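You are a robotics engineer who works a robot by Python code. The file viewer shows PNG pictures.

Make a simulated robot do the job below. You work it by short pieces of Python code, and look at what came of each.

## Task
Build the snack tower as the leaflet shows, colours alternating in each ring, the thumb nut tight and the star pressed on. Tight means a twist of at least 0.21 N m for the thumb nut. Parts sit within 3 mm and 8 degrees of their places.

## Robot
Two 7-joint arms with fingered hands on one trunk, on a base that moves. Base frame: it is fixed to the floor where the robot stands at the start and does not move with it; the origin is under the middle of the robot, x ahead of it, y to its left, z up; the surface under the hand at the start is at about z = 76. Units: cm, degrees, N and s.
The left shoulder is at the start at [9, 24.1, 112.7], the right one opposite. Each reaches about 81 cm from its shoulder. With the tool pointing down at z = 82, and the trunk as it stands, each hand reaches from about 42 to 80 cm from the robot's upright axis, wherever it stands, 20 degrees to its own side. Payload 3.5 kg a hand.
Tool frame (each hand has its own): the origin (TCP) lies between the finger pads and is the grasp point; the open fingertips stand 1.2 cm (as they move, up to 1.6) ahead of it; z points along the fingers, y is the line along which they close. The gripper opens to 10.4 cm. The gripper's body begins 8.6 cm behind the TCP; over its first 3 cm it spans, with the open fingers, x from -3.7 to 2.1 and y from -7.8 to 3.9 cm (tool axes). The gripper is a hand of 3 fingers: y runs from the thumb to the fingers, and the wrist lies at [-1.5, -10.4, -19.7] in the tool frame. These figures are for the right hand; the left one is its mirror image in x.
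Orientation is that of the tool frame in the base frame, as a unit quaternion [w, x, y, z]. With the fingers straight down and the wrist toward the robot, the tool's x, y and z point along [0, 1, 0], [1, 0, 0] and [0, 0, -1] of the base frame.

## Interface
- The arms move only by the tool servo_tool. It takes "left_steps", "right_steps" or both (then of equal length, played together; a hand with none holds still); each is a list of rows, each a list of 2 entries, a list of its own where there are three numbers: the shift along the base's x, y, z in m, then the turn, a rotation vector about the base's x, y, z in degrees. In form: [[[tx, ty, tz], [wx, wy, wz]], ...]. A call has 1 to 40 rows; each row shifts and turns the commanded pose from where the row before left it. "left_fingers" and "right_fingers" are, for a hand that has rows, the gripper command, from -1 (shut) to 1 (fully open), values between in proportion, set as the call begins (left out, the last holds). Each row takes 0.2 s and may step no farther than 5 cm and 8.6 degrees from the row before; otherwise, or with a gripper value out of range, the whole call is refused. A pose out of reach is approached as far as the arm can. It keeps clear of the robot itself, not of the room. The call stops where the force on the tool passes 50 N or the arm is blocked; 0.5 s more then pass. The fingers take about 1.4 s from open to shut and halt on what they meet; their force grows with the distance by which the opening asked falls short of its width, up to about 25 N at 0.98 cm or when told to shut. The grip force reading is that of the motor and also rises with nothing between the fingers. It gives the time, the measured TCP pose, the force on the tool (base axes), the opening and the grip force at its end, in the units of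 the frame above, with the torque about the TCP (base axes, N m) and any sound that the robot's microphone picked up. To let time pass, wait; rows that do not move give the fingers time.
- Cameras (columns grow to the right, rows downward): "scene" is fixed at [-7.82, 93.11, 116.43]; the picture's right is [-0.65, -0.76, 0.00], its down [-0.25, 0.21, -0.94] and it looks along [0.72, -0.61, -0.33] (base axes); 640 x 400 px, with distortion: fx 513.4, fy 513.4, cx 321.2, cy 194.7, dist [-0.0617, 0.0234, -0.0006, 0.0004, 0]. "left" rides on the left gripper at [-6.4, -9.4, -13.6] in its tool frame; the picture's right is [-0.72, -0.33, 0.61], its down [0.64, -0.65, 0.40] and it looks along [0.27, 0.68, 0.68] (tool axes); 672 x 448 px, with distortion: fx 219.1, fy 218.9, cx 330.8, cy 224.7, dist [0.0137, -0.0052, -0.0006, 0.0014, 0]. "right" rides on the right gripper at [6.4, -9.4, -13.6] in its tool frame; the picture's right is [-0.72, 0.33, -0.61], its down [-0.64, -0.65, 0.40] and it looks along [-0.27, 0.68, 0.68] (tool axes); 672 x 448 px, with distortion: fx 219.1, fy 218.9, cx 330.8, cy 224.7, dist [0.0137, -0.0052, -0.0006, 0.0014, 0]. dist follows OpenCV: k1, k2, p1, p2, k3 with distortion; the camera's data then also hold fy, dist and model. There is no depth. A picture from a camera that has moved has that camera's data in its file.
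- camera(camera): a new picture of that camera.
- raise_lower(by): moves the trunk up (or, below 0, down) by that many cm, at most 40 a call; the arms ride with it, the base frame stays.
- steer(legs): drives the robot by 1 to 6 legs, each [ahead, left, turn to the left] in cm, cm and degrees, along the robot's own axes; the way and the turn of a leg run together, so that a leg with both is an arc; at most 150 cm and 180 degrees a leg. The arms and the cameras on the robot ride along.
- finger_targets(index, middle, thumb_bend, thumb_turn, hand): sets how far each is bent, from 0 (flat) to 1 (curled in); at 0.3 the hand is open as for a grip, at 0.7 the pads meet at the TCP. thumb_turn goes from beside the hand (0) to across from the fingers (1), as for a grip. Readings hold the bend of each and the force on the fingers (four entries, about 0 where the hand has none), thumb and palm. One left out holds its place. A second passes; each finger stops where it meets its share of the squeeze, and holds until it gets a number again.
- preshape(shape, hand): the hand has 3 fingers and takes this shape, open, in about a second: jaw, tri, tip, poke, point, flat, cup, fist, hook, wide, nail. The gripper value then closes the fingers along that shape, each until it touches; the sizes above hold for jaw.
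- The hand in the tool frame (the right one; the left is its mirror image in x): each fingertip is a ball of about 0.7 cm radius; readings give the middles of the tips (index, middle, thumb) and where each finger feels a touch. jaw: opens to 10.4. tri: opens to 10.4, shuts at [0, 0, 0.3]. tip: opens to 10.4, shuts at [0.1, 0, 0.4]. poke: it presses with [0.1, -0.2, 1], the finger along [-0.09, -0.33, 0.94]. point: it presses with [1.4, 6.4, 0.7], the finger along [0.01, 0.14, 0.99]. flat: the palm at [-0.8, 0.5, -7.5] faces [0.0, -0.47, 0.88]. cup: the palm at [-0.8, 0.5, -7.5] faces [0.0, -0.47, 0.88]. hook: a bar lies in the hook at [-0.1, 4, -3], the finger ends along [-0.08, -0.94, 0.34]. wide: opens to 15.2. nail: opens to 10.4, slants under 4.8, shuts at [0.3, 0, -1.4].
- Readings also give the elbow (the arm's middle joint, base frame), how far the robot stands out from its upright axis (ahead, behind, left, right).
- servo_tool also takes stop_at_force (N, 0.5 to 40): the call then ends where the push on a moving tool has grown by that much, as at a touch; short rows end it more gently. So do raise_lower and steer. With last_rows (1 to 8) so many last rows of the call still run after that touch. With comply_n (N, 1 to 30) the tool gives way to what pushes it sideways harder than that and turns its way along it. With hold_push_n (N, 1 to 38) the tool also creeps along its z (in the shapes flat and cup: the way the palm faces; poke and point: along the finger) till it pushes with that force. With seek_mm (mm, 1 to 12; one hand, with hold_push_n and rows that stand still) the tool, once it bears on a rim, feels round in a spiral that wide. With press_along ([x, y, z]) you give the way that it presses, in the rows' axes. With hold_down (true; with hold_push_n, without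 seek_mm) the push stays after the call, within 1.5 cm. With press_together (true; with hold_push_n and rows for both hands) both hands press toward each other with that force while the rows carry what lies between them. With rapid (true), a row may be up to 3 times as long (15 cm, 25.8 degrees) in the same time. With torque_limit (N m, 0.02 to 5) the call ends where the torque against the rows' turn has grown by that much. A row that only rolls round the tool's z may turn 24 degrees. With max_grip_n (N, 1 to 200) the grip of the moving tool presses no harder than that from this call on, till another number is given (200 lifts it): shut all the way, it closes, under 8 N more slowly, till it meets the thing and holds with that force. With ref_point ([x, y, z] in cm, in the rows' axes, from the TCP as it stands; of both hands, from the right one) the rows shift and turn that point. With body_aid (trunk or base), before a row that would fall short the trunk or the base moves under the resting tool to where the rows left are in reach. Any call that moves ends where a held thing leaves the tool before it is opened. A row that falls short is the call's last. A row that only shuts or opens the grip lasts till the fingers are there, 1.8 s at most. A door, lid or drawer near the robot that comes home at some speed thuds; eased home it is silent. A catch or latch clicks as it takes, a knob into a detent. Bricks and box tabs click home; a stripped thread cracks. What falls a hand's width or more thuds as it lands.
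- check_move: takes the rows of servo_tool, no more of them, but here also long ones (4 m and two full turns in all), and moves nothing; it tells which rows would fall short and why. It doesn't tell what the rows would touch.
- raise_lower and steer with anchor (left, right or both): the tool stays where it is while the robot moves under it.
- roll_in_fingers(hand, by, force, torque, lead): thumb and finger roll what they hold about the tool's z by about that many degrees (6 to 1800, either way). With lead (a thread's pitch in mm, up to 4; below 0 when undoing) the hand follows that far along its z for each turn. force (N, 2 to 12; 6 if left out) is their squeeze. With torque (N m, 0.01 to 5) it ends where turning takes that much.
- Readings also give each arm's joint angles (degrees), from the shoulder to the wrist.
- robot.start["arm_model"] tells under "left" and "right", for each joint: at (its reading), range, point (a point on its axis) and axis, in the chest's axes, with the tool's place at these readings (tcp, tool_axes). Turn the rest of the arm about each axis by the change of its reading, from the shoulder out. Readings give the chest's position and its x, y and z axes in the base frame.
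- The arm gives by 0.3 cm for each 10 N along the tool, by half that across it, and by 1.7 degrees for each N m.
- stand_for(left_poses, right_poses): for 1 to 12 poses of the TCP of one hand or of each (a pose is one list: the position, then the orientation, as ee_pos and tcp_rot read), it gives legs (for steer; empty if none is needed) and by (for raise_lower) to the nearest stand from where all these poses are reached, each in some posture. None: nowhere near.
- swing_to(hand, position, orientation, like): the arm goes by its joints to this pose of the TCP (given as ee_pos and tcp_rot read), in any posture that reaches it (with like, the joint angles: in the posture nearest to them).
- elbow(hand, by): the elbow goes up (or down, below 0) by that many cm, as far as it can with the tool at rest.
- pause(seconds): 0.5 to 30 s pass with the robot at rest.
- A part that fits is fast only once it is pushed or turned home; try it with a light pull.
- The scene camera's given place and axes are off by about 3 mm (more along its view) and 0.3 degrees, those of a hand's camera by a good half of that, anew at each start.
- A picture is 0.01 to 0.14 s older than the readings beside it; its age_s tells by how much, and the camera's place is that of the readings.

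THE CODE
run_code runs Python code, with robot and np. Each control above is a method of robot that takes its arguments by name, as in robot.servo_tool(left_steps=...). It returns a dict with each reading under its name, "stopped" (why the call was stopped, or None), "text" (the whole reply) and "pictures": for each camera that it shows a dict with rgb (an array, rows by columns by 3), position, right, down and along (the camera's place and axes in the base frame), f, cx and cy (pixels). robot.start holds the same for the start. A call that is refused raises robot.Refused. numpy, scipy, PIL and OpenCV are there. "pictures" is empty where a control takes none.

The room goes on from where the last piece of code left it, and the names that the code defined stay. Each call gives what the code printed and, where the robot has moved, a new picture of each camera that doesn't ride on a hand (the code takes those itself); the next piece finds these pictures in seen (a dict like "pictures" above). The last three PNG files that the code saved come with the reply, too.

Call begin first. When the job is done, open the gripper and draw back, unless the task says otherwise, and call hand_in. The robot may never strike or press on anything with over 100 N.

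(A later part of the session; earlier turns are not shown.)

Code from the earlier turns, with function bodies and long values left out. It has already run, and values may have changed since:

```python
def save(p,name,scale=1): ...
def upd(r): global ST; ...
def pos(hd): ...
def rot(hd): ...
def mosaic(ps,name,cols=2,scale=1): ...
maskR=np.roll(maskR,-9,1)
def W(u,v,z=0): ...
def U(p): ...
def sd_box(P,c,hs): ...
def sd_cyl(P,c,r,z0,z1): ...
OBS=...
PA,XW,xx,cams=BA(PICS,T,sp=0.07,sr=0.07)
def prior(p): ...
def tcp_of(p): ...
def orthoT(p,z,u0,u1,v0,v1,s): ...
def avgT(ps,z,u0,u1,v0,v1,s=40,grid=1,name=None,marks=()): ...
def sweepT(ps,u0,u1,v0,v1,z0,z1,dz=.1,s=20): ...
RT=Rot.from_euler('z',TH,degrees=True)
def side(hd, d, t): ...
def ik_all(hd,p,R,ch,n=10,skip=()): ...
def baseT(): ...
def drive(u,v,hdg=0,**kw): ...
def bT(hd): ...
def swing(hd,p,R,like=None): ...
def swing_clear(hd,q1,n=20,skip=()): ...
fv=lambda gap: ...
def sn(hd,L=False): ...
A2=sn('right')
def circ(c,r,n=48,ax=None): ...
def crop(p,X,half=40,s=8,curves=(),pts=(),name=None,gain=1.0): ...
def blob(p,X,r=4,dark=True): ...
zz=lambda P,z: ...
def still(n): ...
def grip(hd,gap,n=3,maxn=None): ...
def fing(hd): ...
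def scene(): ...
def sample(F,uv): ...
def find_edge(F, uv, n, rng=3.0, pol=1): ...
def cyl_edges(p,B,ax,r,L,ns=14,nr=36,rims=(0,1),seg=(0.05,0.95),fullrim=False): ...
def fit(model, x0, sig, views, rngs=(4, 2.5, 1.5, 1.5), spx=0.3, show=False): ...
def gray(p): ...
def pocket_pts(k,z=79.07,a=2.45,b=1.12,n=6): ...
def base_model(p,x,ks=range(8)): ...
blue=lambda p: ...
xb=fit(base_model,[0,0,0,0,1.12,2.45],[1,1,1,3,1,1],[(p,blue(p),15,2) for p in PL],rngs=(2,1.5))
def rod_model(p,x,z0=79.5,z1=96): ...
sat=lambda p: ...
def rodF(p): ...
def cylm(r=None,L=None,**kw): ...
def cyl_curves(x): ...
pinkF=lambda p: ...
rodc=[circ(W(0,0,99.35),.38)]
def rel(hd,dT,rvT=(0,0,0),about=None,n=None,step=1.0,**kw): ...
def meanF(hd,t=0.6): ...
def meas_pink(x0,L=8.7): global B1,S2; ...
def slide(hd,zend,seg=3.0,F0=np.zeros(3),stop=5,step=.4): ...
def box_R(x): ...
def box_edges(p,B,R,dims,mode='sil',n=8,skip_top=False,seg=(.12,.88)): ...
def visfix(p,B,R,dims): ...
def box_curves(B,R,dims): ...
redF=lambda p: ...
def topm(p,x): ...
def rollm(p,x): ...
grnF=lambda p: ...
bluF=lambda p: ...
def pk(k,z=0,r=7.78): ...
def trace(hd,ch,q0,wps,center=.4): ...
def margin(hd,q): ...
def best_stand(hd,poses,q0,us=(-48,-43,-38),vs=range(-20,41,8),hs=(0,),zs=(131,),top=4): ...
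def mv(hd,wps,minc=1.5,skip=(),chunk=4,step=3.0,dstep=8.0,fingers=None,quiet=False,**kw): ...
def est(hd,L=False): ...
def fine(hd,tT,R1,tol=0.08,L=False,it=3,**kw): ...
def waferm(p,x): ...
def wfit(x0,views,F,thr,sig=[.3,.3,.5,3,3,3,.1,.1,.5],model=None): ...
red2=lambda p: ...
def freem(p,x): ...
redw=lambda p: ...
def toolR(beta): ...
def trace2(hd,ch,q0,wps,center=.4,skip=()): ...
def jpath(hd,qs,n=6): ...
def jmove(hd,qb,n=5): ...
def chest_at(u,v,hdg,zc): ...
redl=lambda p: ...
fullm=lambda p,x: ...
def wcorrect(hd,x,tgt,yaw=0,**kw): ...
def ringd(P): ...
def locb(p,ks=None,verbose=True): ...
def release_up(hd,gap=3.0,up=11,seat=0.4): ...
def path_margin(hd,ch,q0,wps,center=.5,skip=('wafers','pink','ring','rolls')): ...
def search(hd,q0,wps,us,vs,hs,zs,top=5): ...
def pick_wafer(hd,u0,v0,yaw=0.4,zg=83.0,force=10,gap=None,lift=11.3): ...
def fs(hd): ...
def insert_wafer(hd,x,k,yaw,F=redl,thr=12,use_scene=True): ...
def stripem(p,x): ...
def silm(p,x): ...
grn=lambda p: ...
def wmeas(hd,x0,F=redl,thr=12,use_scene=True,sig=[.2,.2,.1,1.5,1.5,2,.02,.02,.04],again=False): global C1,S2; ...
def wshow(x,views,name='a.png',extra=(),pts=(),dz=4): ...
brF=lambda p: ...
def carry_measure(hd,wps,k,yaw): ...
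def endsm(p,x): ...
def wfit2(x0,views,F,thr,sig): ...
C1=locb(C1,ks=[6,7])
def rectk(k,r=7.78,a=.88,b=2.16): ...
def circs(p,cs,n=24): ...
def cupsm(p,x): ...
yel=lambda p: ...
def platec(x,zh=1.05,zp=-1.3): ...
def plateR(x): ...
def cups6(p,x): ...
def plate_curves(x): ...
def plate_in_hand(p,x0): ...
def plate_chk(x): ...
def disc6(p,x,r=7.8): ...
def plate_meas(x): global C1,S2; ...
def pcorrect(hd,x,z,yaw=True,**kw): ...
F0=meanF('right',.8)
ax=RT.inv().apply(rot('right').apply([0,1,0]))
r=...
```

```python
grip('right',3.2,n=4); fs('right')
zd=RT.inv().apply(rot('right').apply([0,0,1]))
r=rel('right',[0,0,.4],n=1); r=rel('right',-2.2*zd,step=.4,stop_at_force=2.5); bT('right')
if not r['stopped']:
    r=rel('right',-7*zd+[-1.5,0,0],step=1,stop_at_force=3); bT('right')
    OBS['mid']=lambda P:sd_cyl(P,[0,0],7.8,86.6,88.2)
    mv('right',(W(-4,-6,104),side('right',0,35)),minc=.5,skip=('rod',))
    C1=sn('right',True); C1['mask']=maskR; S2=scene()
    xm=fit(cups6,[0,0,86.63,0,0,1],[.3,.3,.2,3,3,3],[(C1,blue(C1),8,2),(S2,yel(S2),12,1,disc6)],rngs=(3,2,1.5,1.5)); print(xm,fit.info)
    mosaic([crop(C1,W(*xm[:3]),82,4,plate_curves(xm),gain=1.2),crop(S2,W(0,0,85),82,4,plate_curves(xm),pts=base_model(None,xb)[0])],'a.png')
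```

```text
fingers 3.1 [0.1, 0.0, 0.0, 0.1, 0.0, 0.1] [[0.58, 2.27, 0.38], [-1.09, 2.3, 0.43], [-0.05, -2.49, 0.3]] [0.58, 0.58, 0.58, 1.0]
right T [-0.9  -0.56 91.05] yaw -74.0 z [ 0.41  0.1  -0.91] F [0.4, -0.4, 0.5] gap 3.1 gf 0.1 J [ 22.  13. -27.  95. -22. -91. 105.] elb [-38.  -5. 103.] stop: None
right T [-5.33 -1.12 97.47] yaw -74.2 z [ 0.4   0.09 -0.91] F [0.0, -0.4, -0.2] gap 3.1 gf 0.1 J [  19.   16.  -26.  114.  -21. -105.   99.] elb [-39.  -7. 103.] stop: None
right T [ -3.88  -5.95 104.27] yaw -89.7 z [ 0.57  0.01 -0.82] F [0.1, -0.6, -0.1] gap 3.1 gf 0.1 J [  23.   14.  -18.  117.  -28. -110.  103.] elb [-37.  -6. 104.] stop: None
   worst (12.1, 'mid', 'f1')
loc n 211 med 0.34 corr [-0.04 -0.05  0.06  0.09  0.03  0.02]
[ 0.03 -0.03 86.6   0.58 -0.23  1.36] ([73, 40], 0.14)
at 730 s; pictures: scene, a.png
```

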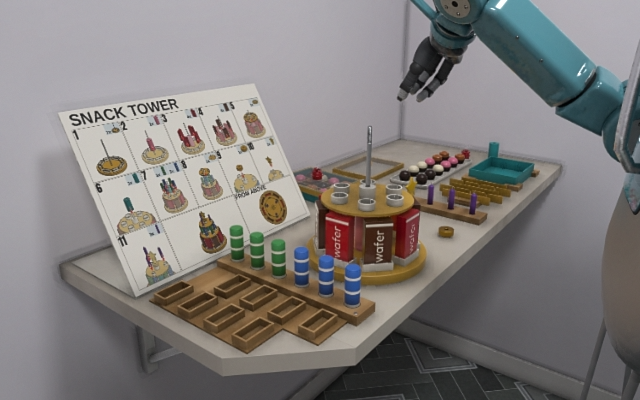

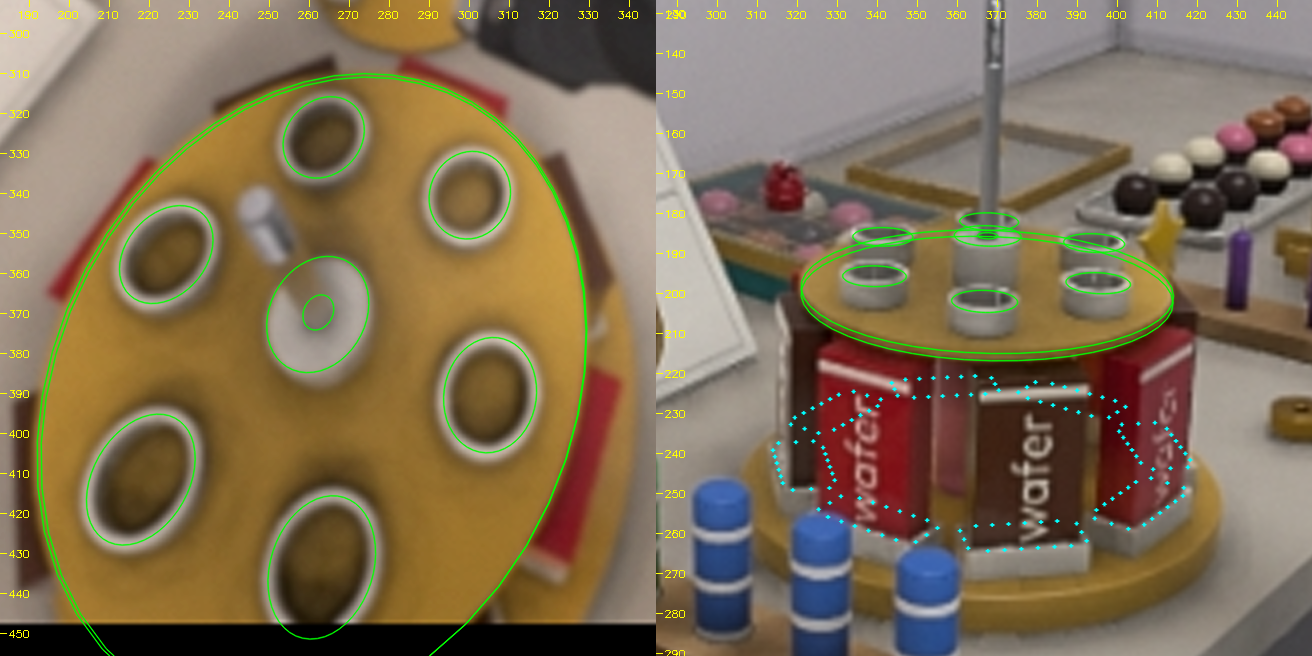

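```python
drive(-45,-33,0); bT('right')
Rg=side('right',-20,35); zdir=Rg.apply([0,0,1]); G=W(4.45,-75.7,79.8)
OBS['box']=lambda P:sd_box(P,[-4,-62,77.5],[7,9,2.2])
ok=mv('right',[(G-12*zdir+[0,0,2],Rg)],fingers=fv(4.6)); H1=sn('right')
ok=ok and mv('right',[(G-5*zdir,Rg)],skip=('teal',)); H2=sn('right')
tealF=lambda p:p['rgb'][...,1].astype(float)*.5+p['rgb'][...,2]*.5-p['rgb'][...,0]
xt=fit(cylm(),[4.45,-75.7,76,0,0,1.35,5.2],[.5,.5,.05,.1,.1,.2,.4],[(q,tealF(q),8,1) for q in (H1,H2,A2,PA[6],PA[8])]); print(xt,fit.info)
mosaic([crop(q,W(xt[0],xt[1],80),82,4,cyl_curves(xt),gain=1.4) for q in (H1,H2)],'a.png')
```

```text
base [-44.75 -31.83   1.05] None [51.8, 24.0, 59.4, 36.6]
right T [  5.83 -61.7  104.29] yaw -89.0 z [ 0.57  0.01 -0.82] F [1.1, -0.2, 0.1] gap 3.1 gf 0.1 J [  23.   14.  -18.  117.  -28. -110.  103.] elb [-28. -62. 104.] stop: None
right T [ -2.14 -73.2   91.69] yaw -109.6 z [ 0.54 -0.19 -0.82] F [0.3, 0.2, 0.0] gap 4.34 gf 0.1 J [  2.  14.  -3. 110. -34. -95. 121.] elb [-37. -63. 101.] stop: None
   worst (6.5, 'side', 'f2')
right T [  1.92 -74.54  83.97] yaw -110.2 z [ 0.54 -0.2  -0.81] F [-0.6, -0.1, 1.6] gap 4.34 gf 0.0 J [  9.  12.  -5.  86. -36. -81. 131.] elb [-34. -62. 102.] stop: None
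   worst (3.8, 'low', 'f1')
[  4.5  -75.65  76.08  -0.05   0.02   1.31   5.37] ([58, 48, 22, 64, 54], 0.38)
at 739 s; pictures: scene, a.png
```

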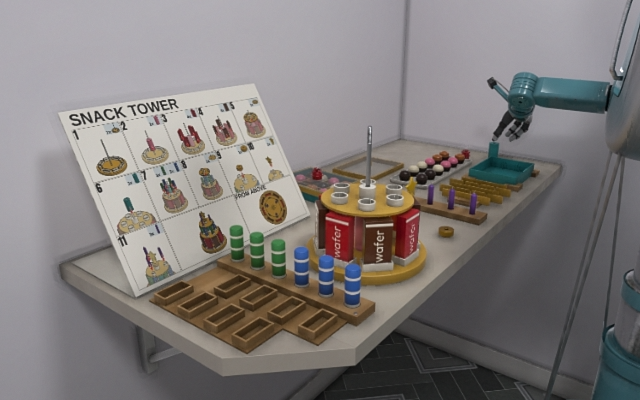

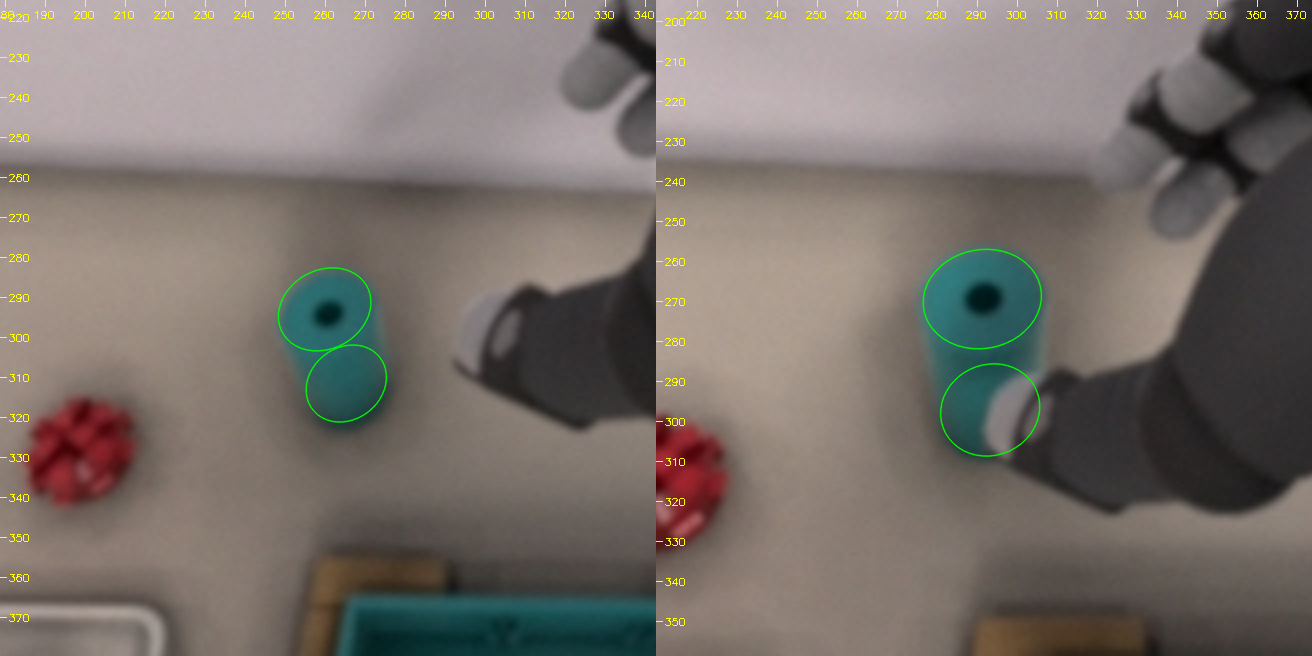

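```python
tg=np.array([4.45,-75.62,79.75])+RT.inv().apply(Rg.apply([0,0.08,0]))-0.08*np.array([.94,-.34,0])
t,R=tcp_of(H2); r=rel('right',tg-U(t),step=.6,stop_at_force=3); bT('right'); fs('right')
if not r['stopped']:
    t,R,p=fine('right',tg,Rg,tol=.13,stop_at_force=3); print(t-tg)
    grip('right',None,n=6,maxn=10); fing('right')
    H3=sn('right')
    r=rel('right',[0,0,3],step=.5,stop_at_force=4); fs('right'); H4=sn('right')
    mosaic([crop(q,[320,270],66,5,gain=1.4) for q in (H3,H4)],'a.png')
```

```text
right T [  4.12 -75.79  79.8 ] yaw -110.2 z [ 0.54 -0.2  -0.82] F [0.6, -0.6, -0.4] gap 4.34 gf 0.1 J [ 16.  12.  -5.  69. -38. -72. 137.] elb [-31. -61. 102.] stop: None
  fingers 4.34 [0.1, 0.0, 0.0, 0.0, 0.0, 0.0] [[0.64, 3.03, 0.4], [-1.13, 3.02, 0.41], [-0.01, -3.08, 0.31]] [0.52, 0.52, 0.54, 1.0]
[ 0.14 -0.07 -0.07]
{'force': [1.1, 0.0, 0.5], 'mean force': [0.02, 0.07, 0.13], 'ft_torque': [0.01, 0.01, 0.01], 'finger_gap': 1.77, 'gripper_force': 9.0, 'bend': [0.63, 0.64, 0.61, 1.0], 'finger forces': [6.6, 1.8, 0.1, 0.0, 8.5, 0.0], 'fingertips': [[0.67, 1.48, 0.4], [-1.11, 1.49, 0.42], [0.09, -1.98, 0.28]], 'touch': [[0.61, 1.08, 0.39], [-0.77, 1.0, 0.61], [0.13, -1.44, 0.39]]}
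  fingers 1.78 [7.9, 2.6, 0.0, 0.1, 10.1, 0.0] [[0.62, 1.51, 0.47], [-1.13, 1.52, 0.36], [0.1, -2.0, 0.28]] [0.63, 0.64, 0.61, 1.0]
at 749 s; pictures: scene, a.png
```

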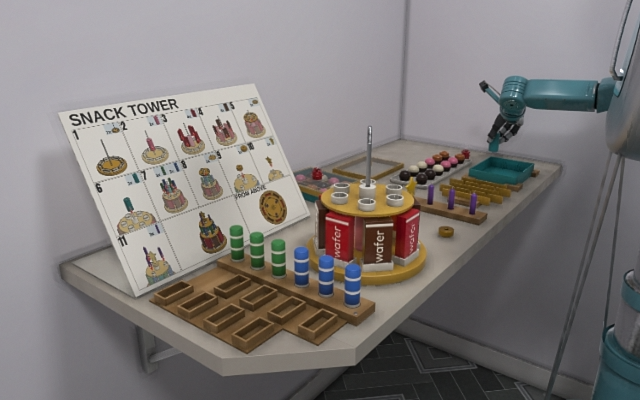

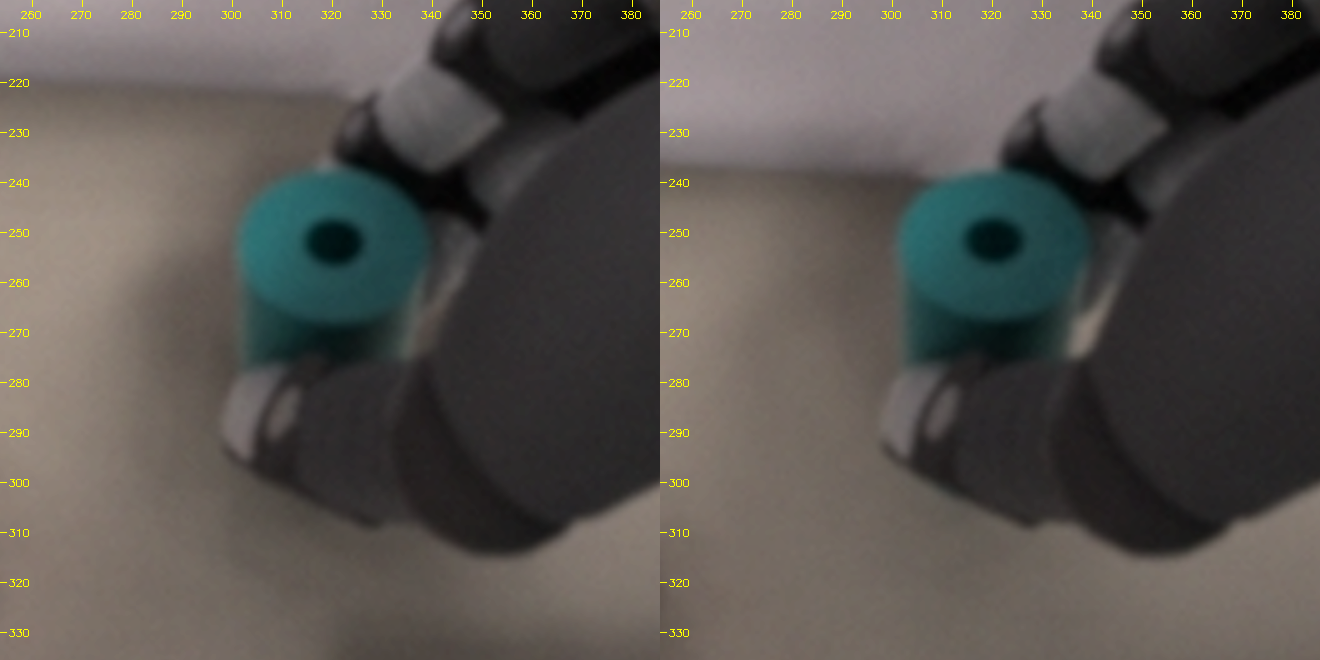

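```python
OBS.pop('teal')
ok=mv('right',[(pos('right')+[0,0,4],None),(W(10,-58,90),side('right',5,35))],step=1.5,dstep=4,chunk=8); fs('right')
if ok:
    r=drive(-53,-1,0); bT('right'); fs('right')
    ok=not r['stopped'] and mv('right',[(W(1,-24,105.3),None)],step=1.5,chunk=10)
if ok:
    r=drive(-54,23,0); bT('right'); fs('right')
    def cyl_meas(hd,F,x0,thr=8,sig=[.3,.3,.3,3,3,.03,.15]):
        global C1,S2
        C1=sn(hd,True); S2=scene(); t,R=tcp_of(C1); x0=np.array(x0,float); x0[:3]+=U(t)
        x=fit(cylm(),x0,sig,[(C1,F(C1),thr,1),(S2,F(S2),thr,1)]); print('cyl',x,fit.info,'sd',fit.sd[:5],'tcp',U(t),'rel',x[:3]-U(t))
        mosaic([crop(q,W(x[0],x[1],x[2]+2),hh,s,cyl_curves(x)+rodc,gain=g) for q,hh,s,g in ((C1,55,6,1.3),(S2,33,10,1))],'a.png'); return x
    xt=cyl_meas('right',tealF,[.05,.2,-3.7,0,0,1.39,5.3])
```

```text
right T [  9.9  -58.09  90.07] yaw -84.7 z [ 0.57  0.05 -0.82] F [0.4, -0.2, -0.5] gap 1.66 gf 10.2 J [ 21.  12. -27.  90. -28. -86. 122.] elb [-29. -61. 103.] stop: None
   worst (3.9, 'low', 'f1')
  fingers 1.66 [7.9, 2.3, 0.0, 0.0, 9.9, 0.0] [[0.62, 1.51, 0.47], [-1.18, 1.44, 0.41], [0.04, -1.96, 0.37]] [0.63, 0.64, 0.62, 1.0]
base [-52.98  -1.86   0.15] None [56.1, 24.0, 59.5, 35.9]
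right T [  1.28 -28.89  90.18] yaw -85.6 z [ 0.57  0.04 -0.82] F [0.1, 0.4, -0.5] gap 1.59 gf 10.2 J [ 21.  12. -27.  90. -28. -86. 122.] elb [-37. -31. 103.] stop: None
  fingers 1.59 [9.0, 1.3, 0.1, 0.0, 10.3, 0.0] [[0.62, 1.51, 0.47], [-1.18, 1.44, 0.41], [0.04, -1.96, 0.37]] [0.63, 0.64, 0.62, 1.0]
right T [  0.93 -23.89 105.12] yaw -85.6 z [ 0.57  0.04 -0.82] F [0.9, -0.3, 0.6] gap 1.62 gf 10.5 J [  34.    8.  -30.  106.  -28. -112.  110.] elb [-31. -29. 106.] stop: None
   worst (9.0, 'candles', 'f1')
base [-53.95  22.01  -0.05] None [55.8, 24.0, 59.4, 33.3]
right T [ -0.06  -0.18 104.96] yaw -85.8 z [ 0.57  0.04 -0.82] F [-0.4, -0.8, 0.2] gap 1.72 gf 9.5 J [  34.    8.  -30.  106.  -28. -112.  110.] elb [-32.  -5. 106.] stop: None
  fingers 1.72 [8.5, 1.4, 0.0, 0.0, 9.9, 0.0] [[0.7, 1.5, 0.51], [-1.18, 1.44, 0.41], [0.04, -1.96, 0.37]] [0.63, 0.64, 0.61, 1.0]
loc n 303 med 0.41 corr [-0.09  0.06  0.01  0.    0.02 -0.  ]
cyl [  0.2    0.11 101.47  -2.97   0.68   1.36   5.48] ([39, 40], 0.14) sd [0.02 0.02 0.01 0.27 0.41] tcp [ -0.07  -0.12 104.95] rel [ 0.27  0.23 -3.48]
at 763 s; pictures: scene, a.png
```

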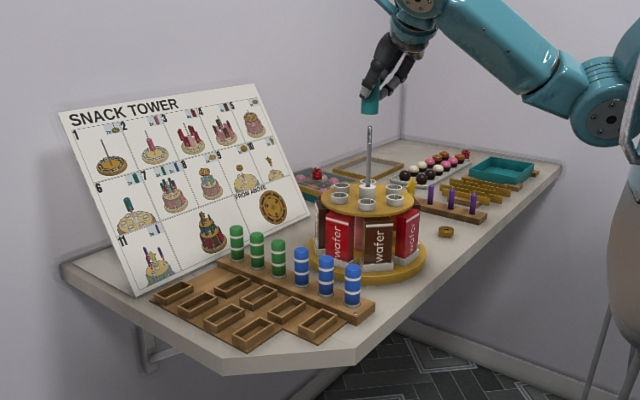

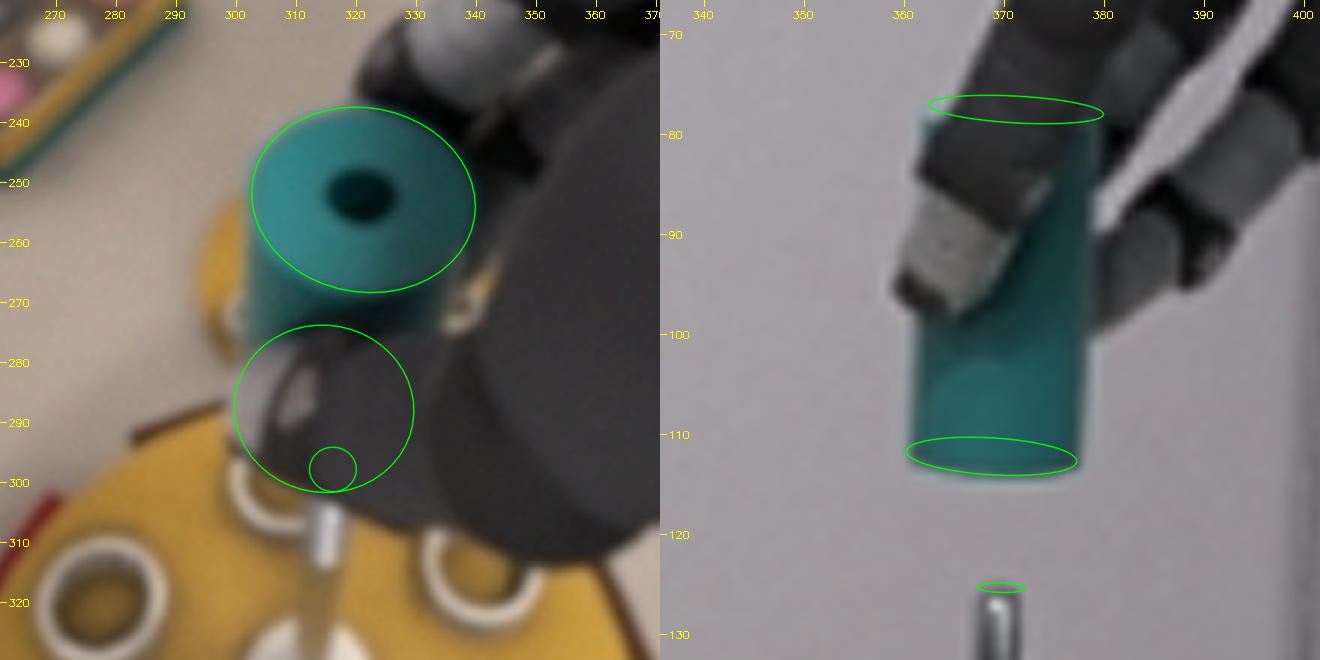

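```python
darkF=lambda p:-p['rgb'][...,0].astype(float)*.6-p['rgb'][...,1]*.4
def teal_fit(x0):
    x=fit(cylm(),x0,[.3,.3,.3,3,3,.02,.08],[(C1,tealF(C1),8,1),(S2,darkF(S2),25,1,cylm(seg=(.05,.38),rims=(0,)))]); t,R=tcp_of(C1)
    print('cyl',x,fit.info,'sd',fit.sd[:5],'rel',x[:3]-U(t))
    mosaic([crop(q,W(x[0],x[1],x[2]+2),hh,s,cyl_curves(x)+rodc,gain=g) for q,hh,s,g in ((C1,55,6,1.3),(S2,33,10,1))],'a.png'); return x
xt=teal_fit([.1,.1,101.4,0,0,1.39,5.35])
r=rel('right',[-xt[0],-.02-xt[1],99.9-xt[2]],[xt[4]*.7,-xt[3]*.7,0],about=W(*xt[:3]),step=.5)
C1=sn('right',True); S2=scene(); xt=teal_fit([0,0,99.9,0,0,1.39,5.35])
```

```text
cyl [  0.18   0.06 101.41  -2.52   0.39   1.37   5.43] ([38, 46], 0.09) sd [0.02 0.02 0.02 0.26 0.61] rel [ 0.25  0.18 -3.54]
loc n 305 med 0.36 corr [-0.11  0.04  0.07  0.07  0.02 -0.04]
cyl [ 0.05 -0.1  99.89 -1.41  1.13  1.37  5.35] ([37, 46], 0.1) sd [0.04 0.08 0.02 0.56 1.1 ] rel [ 0.22  0.03 -3.59]
at 765 s; pictures: scene, a.png
```

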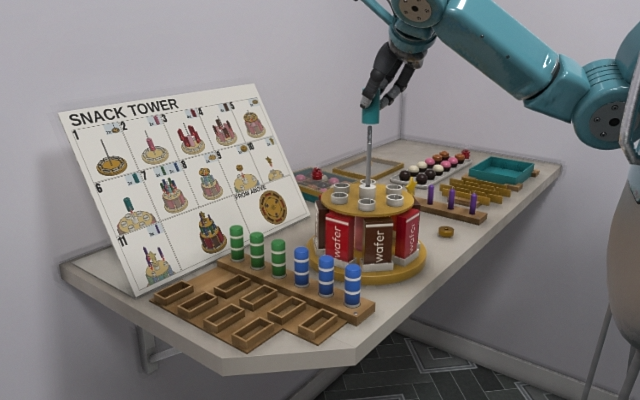

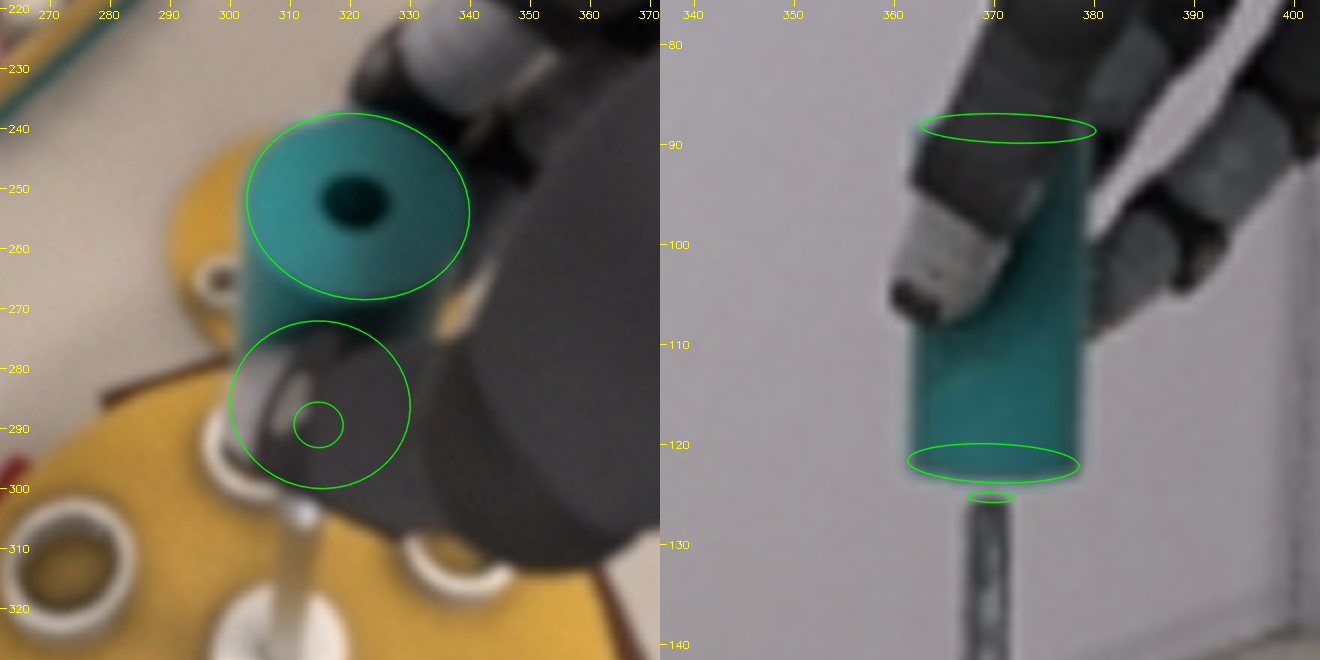

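```python
F0=meanF('right',.8)
r=rel('right',[0,0,-2.0],step=.1,stop_at_force=2); bT('right'); print(meanF('right')-F0,ST['right_ft_torque'])
if not r['stopped']:
    r=slide('right',93.6,seg=2.5,F0=F0,stop=4)
    if not r['stopped']:
        r=rel('right',[0,0,-1.4],step=.1,stop_at_force=2); bT('right'); print(meanF('right')-F0)
C1=sn('right',True); S2=scene(); xt=teal_fit([0,0,U(pos('right'))[2]-3.55,0,0,1.39,5.35])
```

```text
right T [ -0.31  -0.16 102.88] yaw -85.8 z [ 0.54  0.04 -0.84] F [0.2, 0.0, 0.4] gap 1.73 gf 10.1 J [  32.    8.  -30.  104.  -28. -110.  110.] elb [-33.  -5. 105.] stop: stopped in row 8 (right hand): the force on the tool changed by as much as was asked; the commanded pose now lies on the row's line, as far along as the tool got
[-0.01  0.47 -0.02] [-0.02, 0.02, 0.0]
loc n 303 med 0.33 corr [-0.12  0.01  0.04  0.07 -0.   -0.01]
cyl [ 0.06 -0.06 99.3  -1.93  0.15  1.37  5.4 ] ([37, 44], 0.1) sd [0.04 0.07 0.02 0.54 1.1 ] rel [ 0.28  0.07 -3.57]
at 769 s; pictures: scene, a.png
```

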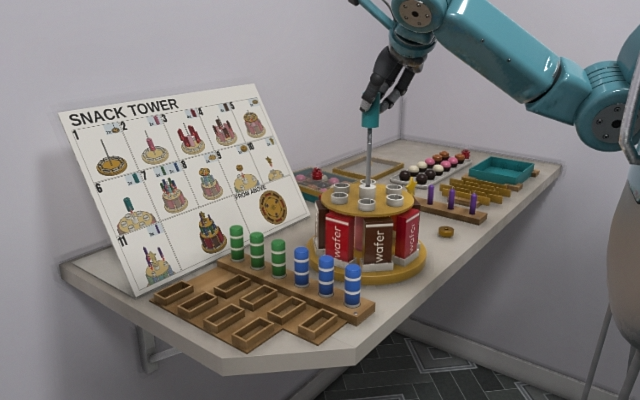

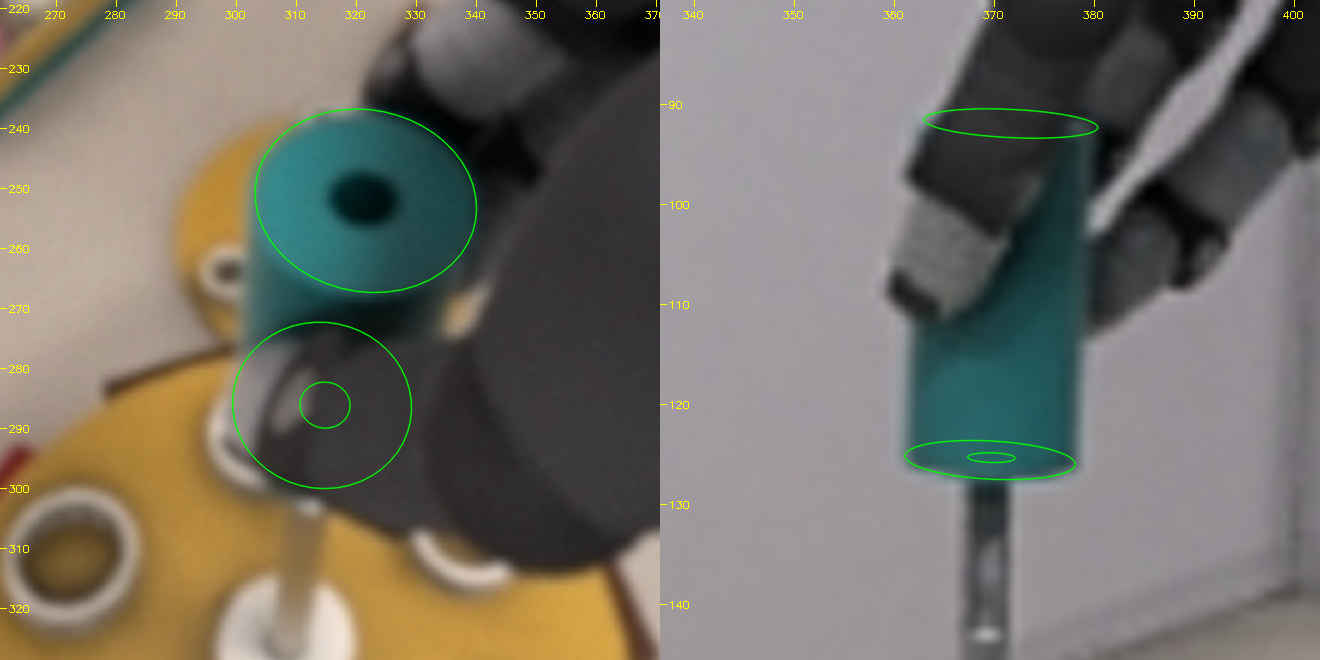

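```python
rel('right',[-.02,.03,0],[0,1.2,0],about=W(*xt[:3]),n=2,tail=1); print(U(pos('right')),meanF('right')-F0)
r=rel('right',[0,0,-1.5],step=.08,stop_at_force=3); bT('right'); print(meanF('right',1)-F0,ST['right_ft_torque']); fs('right')
C1=sn('right',True); S2=scene(); xt=teal_fit([0,0,U(pos('right'))[2]-3.55,0,0,1.39,5.35])
```

```text
[ -0.29  -0.12 102.91] [0.18 0.23 0.79]
right T [ -0.1   -0.18 101.3 ] yaw -85.7 z [ 0.53  0.05 -0.85] F [-0.1, 0.0, 0.2] gap 1.69 gf 10.1 J [  31.    8.  -30.  102.  -27. -109.  111.] elb [-34.  -5. 105.] stop: None
[ 0.07  0.25 -0.11] [-0.04, -0.04, 0.0]
  fingers 1.69 [8.5, 2.2, 0.0, 0.0, 10.1, 0.0] [[0.61, 1.56, 0.5], [-1.12, 1.48, 0.41], [-0.09, -2.08, 0.33]] [0.63, 0.64, 0.61, 1.0]
loc n 314 med 0.39 corr [-0.09 -0.    0.02  0.05  0.07  0.02]
cyl [-0.05  0.13 97.77  0.73 -0.82  1.37  5.39] ([39, 44], 0.12) sd [0.02 0.02 0.02 0.26 0.69] rel [ 0.03  0.28 -3.55]
at 776 s; pictures: scene, a.png
```

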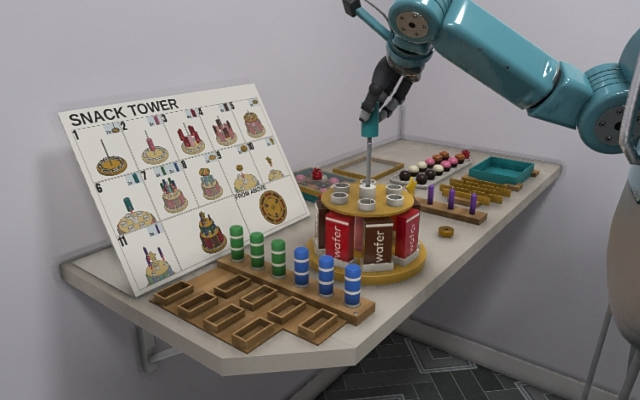

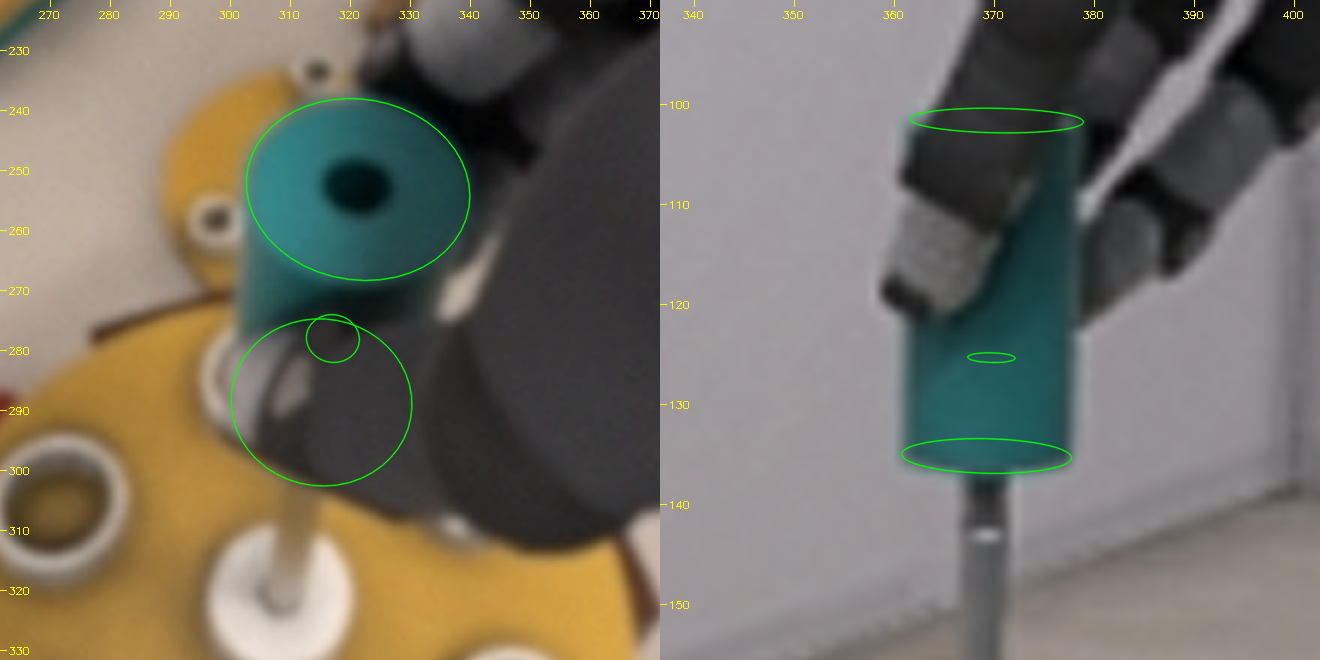

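```python
r=slide('right',93.6,seg=2.6,F0=F0,stop=4)
if not r['stopped']:
    r=rel('right',[0,0,-1.4],step=.1,stop_at_force=2.5); bT('right'); F=meanF('right')-F0; print(F)
    if U(pos('right'))[2]<92.95:
        grip('right',4.4,n=4); fs('right'); zd=RT.inv().apply(rot('right').apply([0,0,1]))
        r=rel('right',-8*zd+[-1.5,0,0],step=.8,stop_at_force=3); bT('right')
        OBS['teal']=lambda P:sd_cyl(P,[0,0],1.4,88,94.6)
        mv('right',(W(-4,-8,106),side('right',0,35)),minc=.5,skip=('rod',))
C1=sn('right',True); S2=scene(); x=fit(cylm(),[0,0,89.15,0,0,1.39,5.35],[.1,.1,.3,1,1,.02,.1],[(C1,tealF(C1),8,1),(S2,tealF(S2),8,1)]); print(x)
crop(S2,W(0,0,92),55,8,cyl_curves(x)+rodc,name='a.png');
```

```text
[ -0.24  -0.06 100.13] [ 0.42  0.26 -0.09] [0.04, -0.03, -0.03] stopped in row 6 (right hand): the force on the tool changed by as much as was asked; the commanded pose now lies on the row's line, as far along as the tool got (12.4, 'mid', 'f1')
loc n 301 med 0.40 corr [-0.15 -0.01  0.15  0.04  0.07  0.02]
[-0.01  0.23 89.01 -0.15 -0.05  1.43  5.35]
at 778 s; pictures: scene, a.png
```

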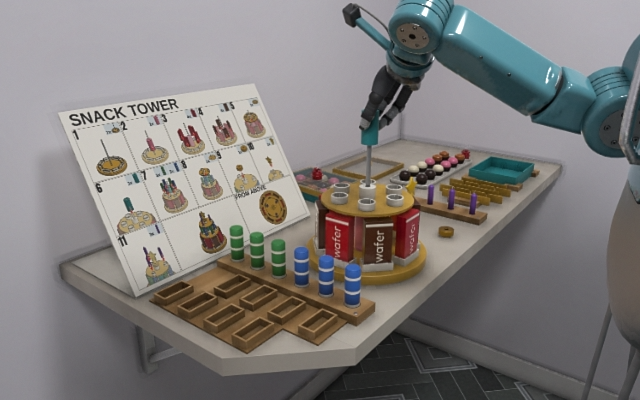

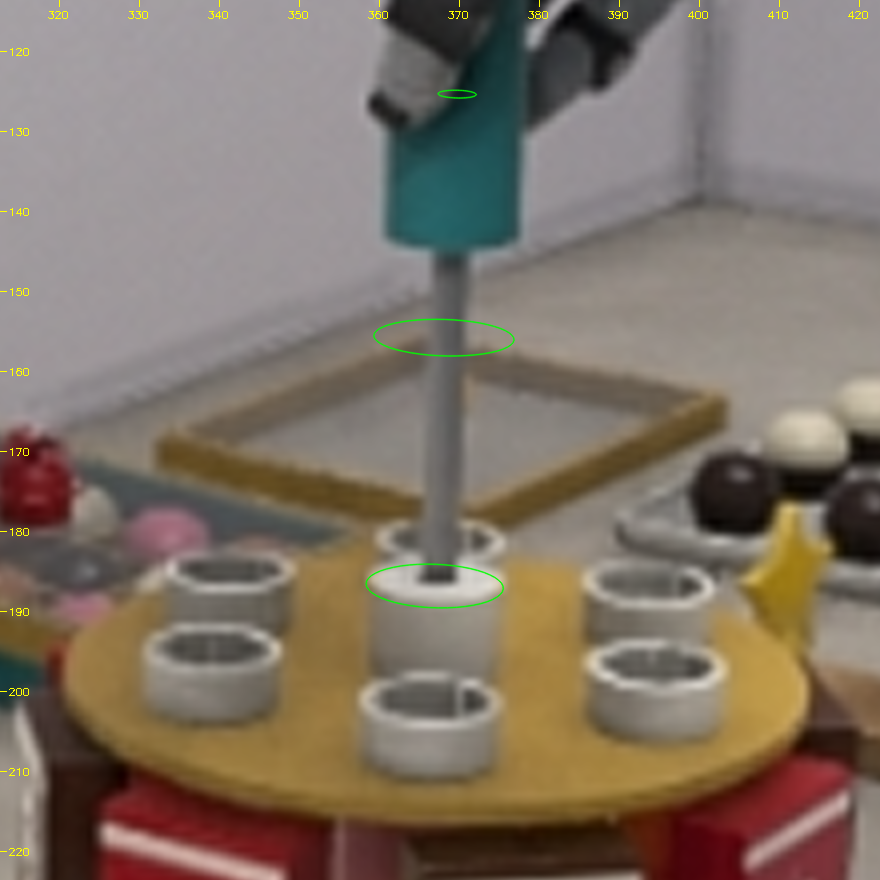

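```python
rel('right',[.04,0,0],n=1,tail=1)
r=slide('right',99.0,seg=1.2,F0=F0,stop=4,step=.12)
if not r['stopped']: r=slide('right',93.6,seg=2.0,F0=F0,stop=4,step=.3)
fs('right')
```

```text
[-0.2  -0.25 99.17] [-0.24  0.51  0.12] [0.0, 0.0, 0.02] None (11.5, 'mid', 'f1')
[-0.17 -0.2  97.02] [-0.55  0.72 -0.13] [-0.01, 0.01, 0.01] None (9.4, 'mid', 'f1')
[-0.15 -0.2  95.03] [-1.63  2.62  1.12] [0.0, 0.0, 0.0] None (7.3, 'mid', 'f1')
[-0.21 -0.13 93.88] [ 1.2  -1.45  0.41] [-0.02, -0.02, 0.01] None (6.1, 'mid', 'f1')
[-0.25 -0.15 93.44] [-0.06 -0.16 -0.4 ] [-0.01, -0.02, -0.01] None (5.6, 'mid', 'f1')
  fingers 1.56 [8.7, 1.3, 0.0, 0.1, 9.8, 0.0] [[0.75, 1.53, 0.45], [-1.12, 1.48, 0.41], [0.09, -2.0, 0.25]] [0.63, 0.64, 0.62, 1.0]
at 792 s; pictures: scene
```

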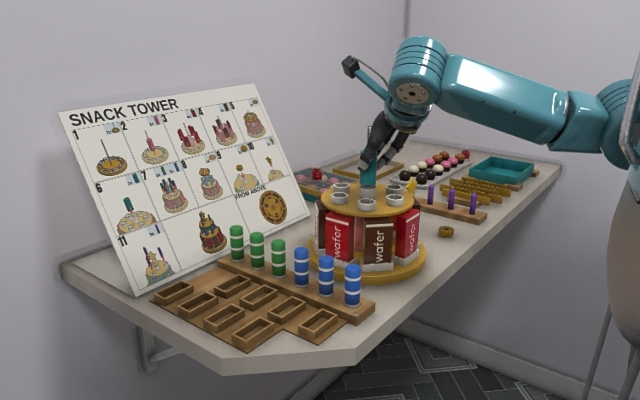

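```python
print(U(pos('right')), fs('right'))
r=rel('right',[0,0,-1.2],step=.1,stop_at_force=2.5)
print(U(pos('right')), fs('right'))
print(meanF('right',0.6))
import inspect
```

```text
fingers 1.56 [8.7, 1.3, 0.0, 0.1, 9.8, 0.0] [[0.75, 1.53, 0.45], [-1.12, 1.48, 0.41], [0.09, -2.0, 0.25]] [0.63, 0.64, 0.62, 1.0]
[-0.25 -0.15 93.44] None
  fingers 1.56 [8.7, 1.4, 0.0, 0.1, 10.0, 0.0] [[0.75, 1.53, 0.45], [-1.12, 1.48, 0.41], [0.09, -2.0, 0.25]] [0.63, 0.64, 0.62, 1.0]
[-0.27 -0.09 92.65] None
[-0.24 -0.35  0.7 ]
at 795 s; pictures: scene
```

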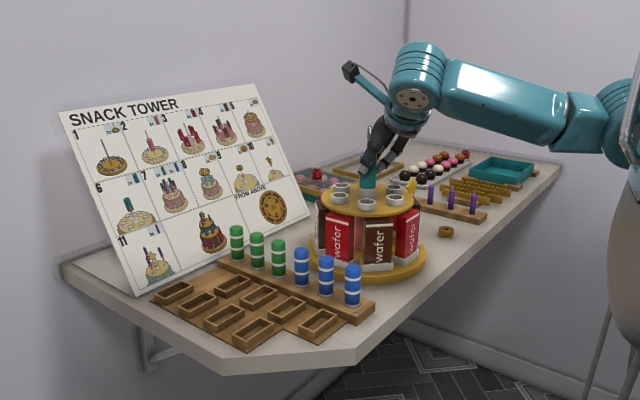

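```python
print(r['stopped'] if isinstance(r,dict) else r)
r=rel('right',[0,0,-0.4],step=.1,stop_at_force=2.5)
print(r['stopped'],U(pos('right')),meanF('right',0.6))
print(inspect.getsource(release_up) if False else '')
p=scene()
crop(p,W(0,0,91),half=45,s=8,name='a.png')
```

```text
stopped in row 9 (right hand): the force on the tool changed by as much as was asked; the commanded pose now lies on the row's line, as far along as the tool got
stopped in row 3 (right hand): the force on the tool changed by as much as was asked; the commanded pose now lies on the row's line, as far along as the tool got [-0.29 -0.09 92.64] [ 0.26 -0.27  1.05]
at 796 s; pictures: scene, a.png
```

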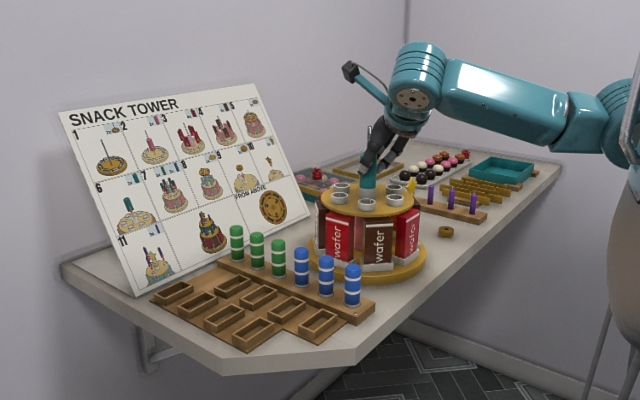

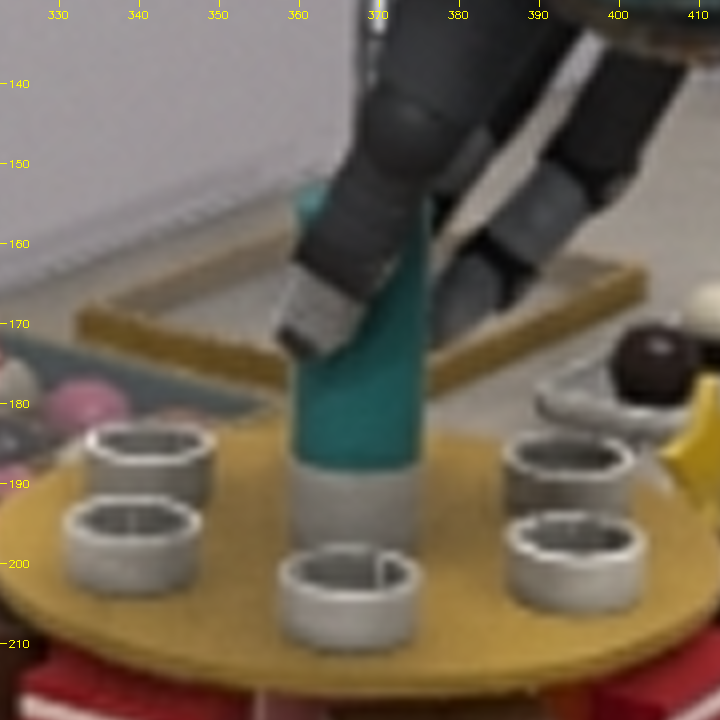

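```python
grip('right',4.4,n=4)
fs('right')
zd=RT.inv().apply(rot('right').apply([0,0,1]))
r=rel('right',-8*zd+np.array([-1.5,0,0]),step=.8,stop_at_force=3)
print(r['stopped'],U(pos('right')))
OBS['teal']=lambda P:sd_cyl(P,[0,0],1.4,88,94.6)
p=scene()
crop(p,W(0,0,91),half=45,s=8,name='a.png')
```

```text
fingers 4.51 [0.0, 0.0, 0.1, 0.0, 0.0, 0.0] [[0.62, 2.98, 0.4], [-1.1, 2.98, 0.41], [0.02, -3.02, 0.16]] [0.53, 0.53, 0.51, 1.0]
None [-6.   -0.52 99.63]
at 802 s; pictures: scene, a.png
```

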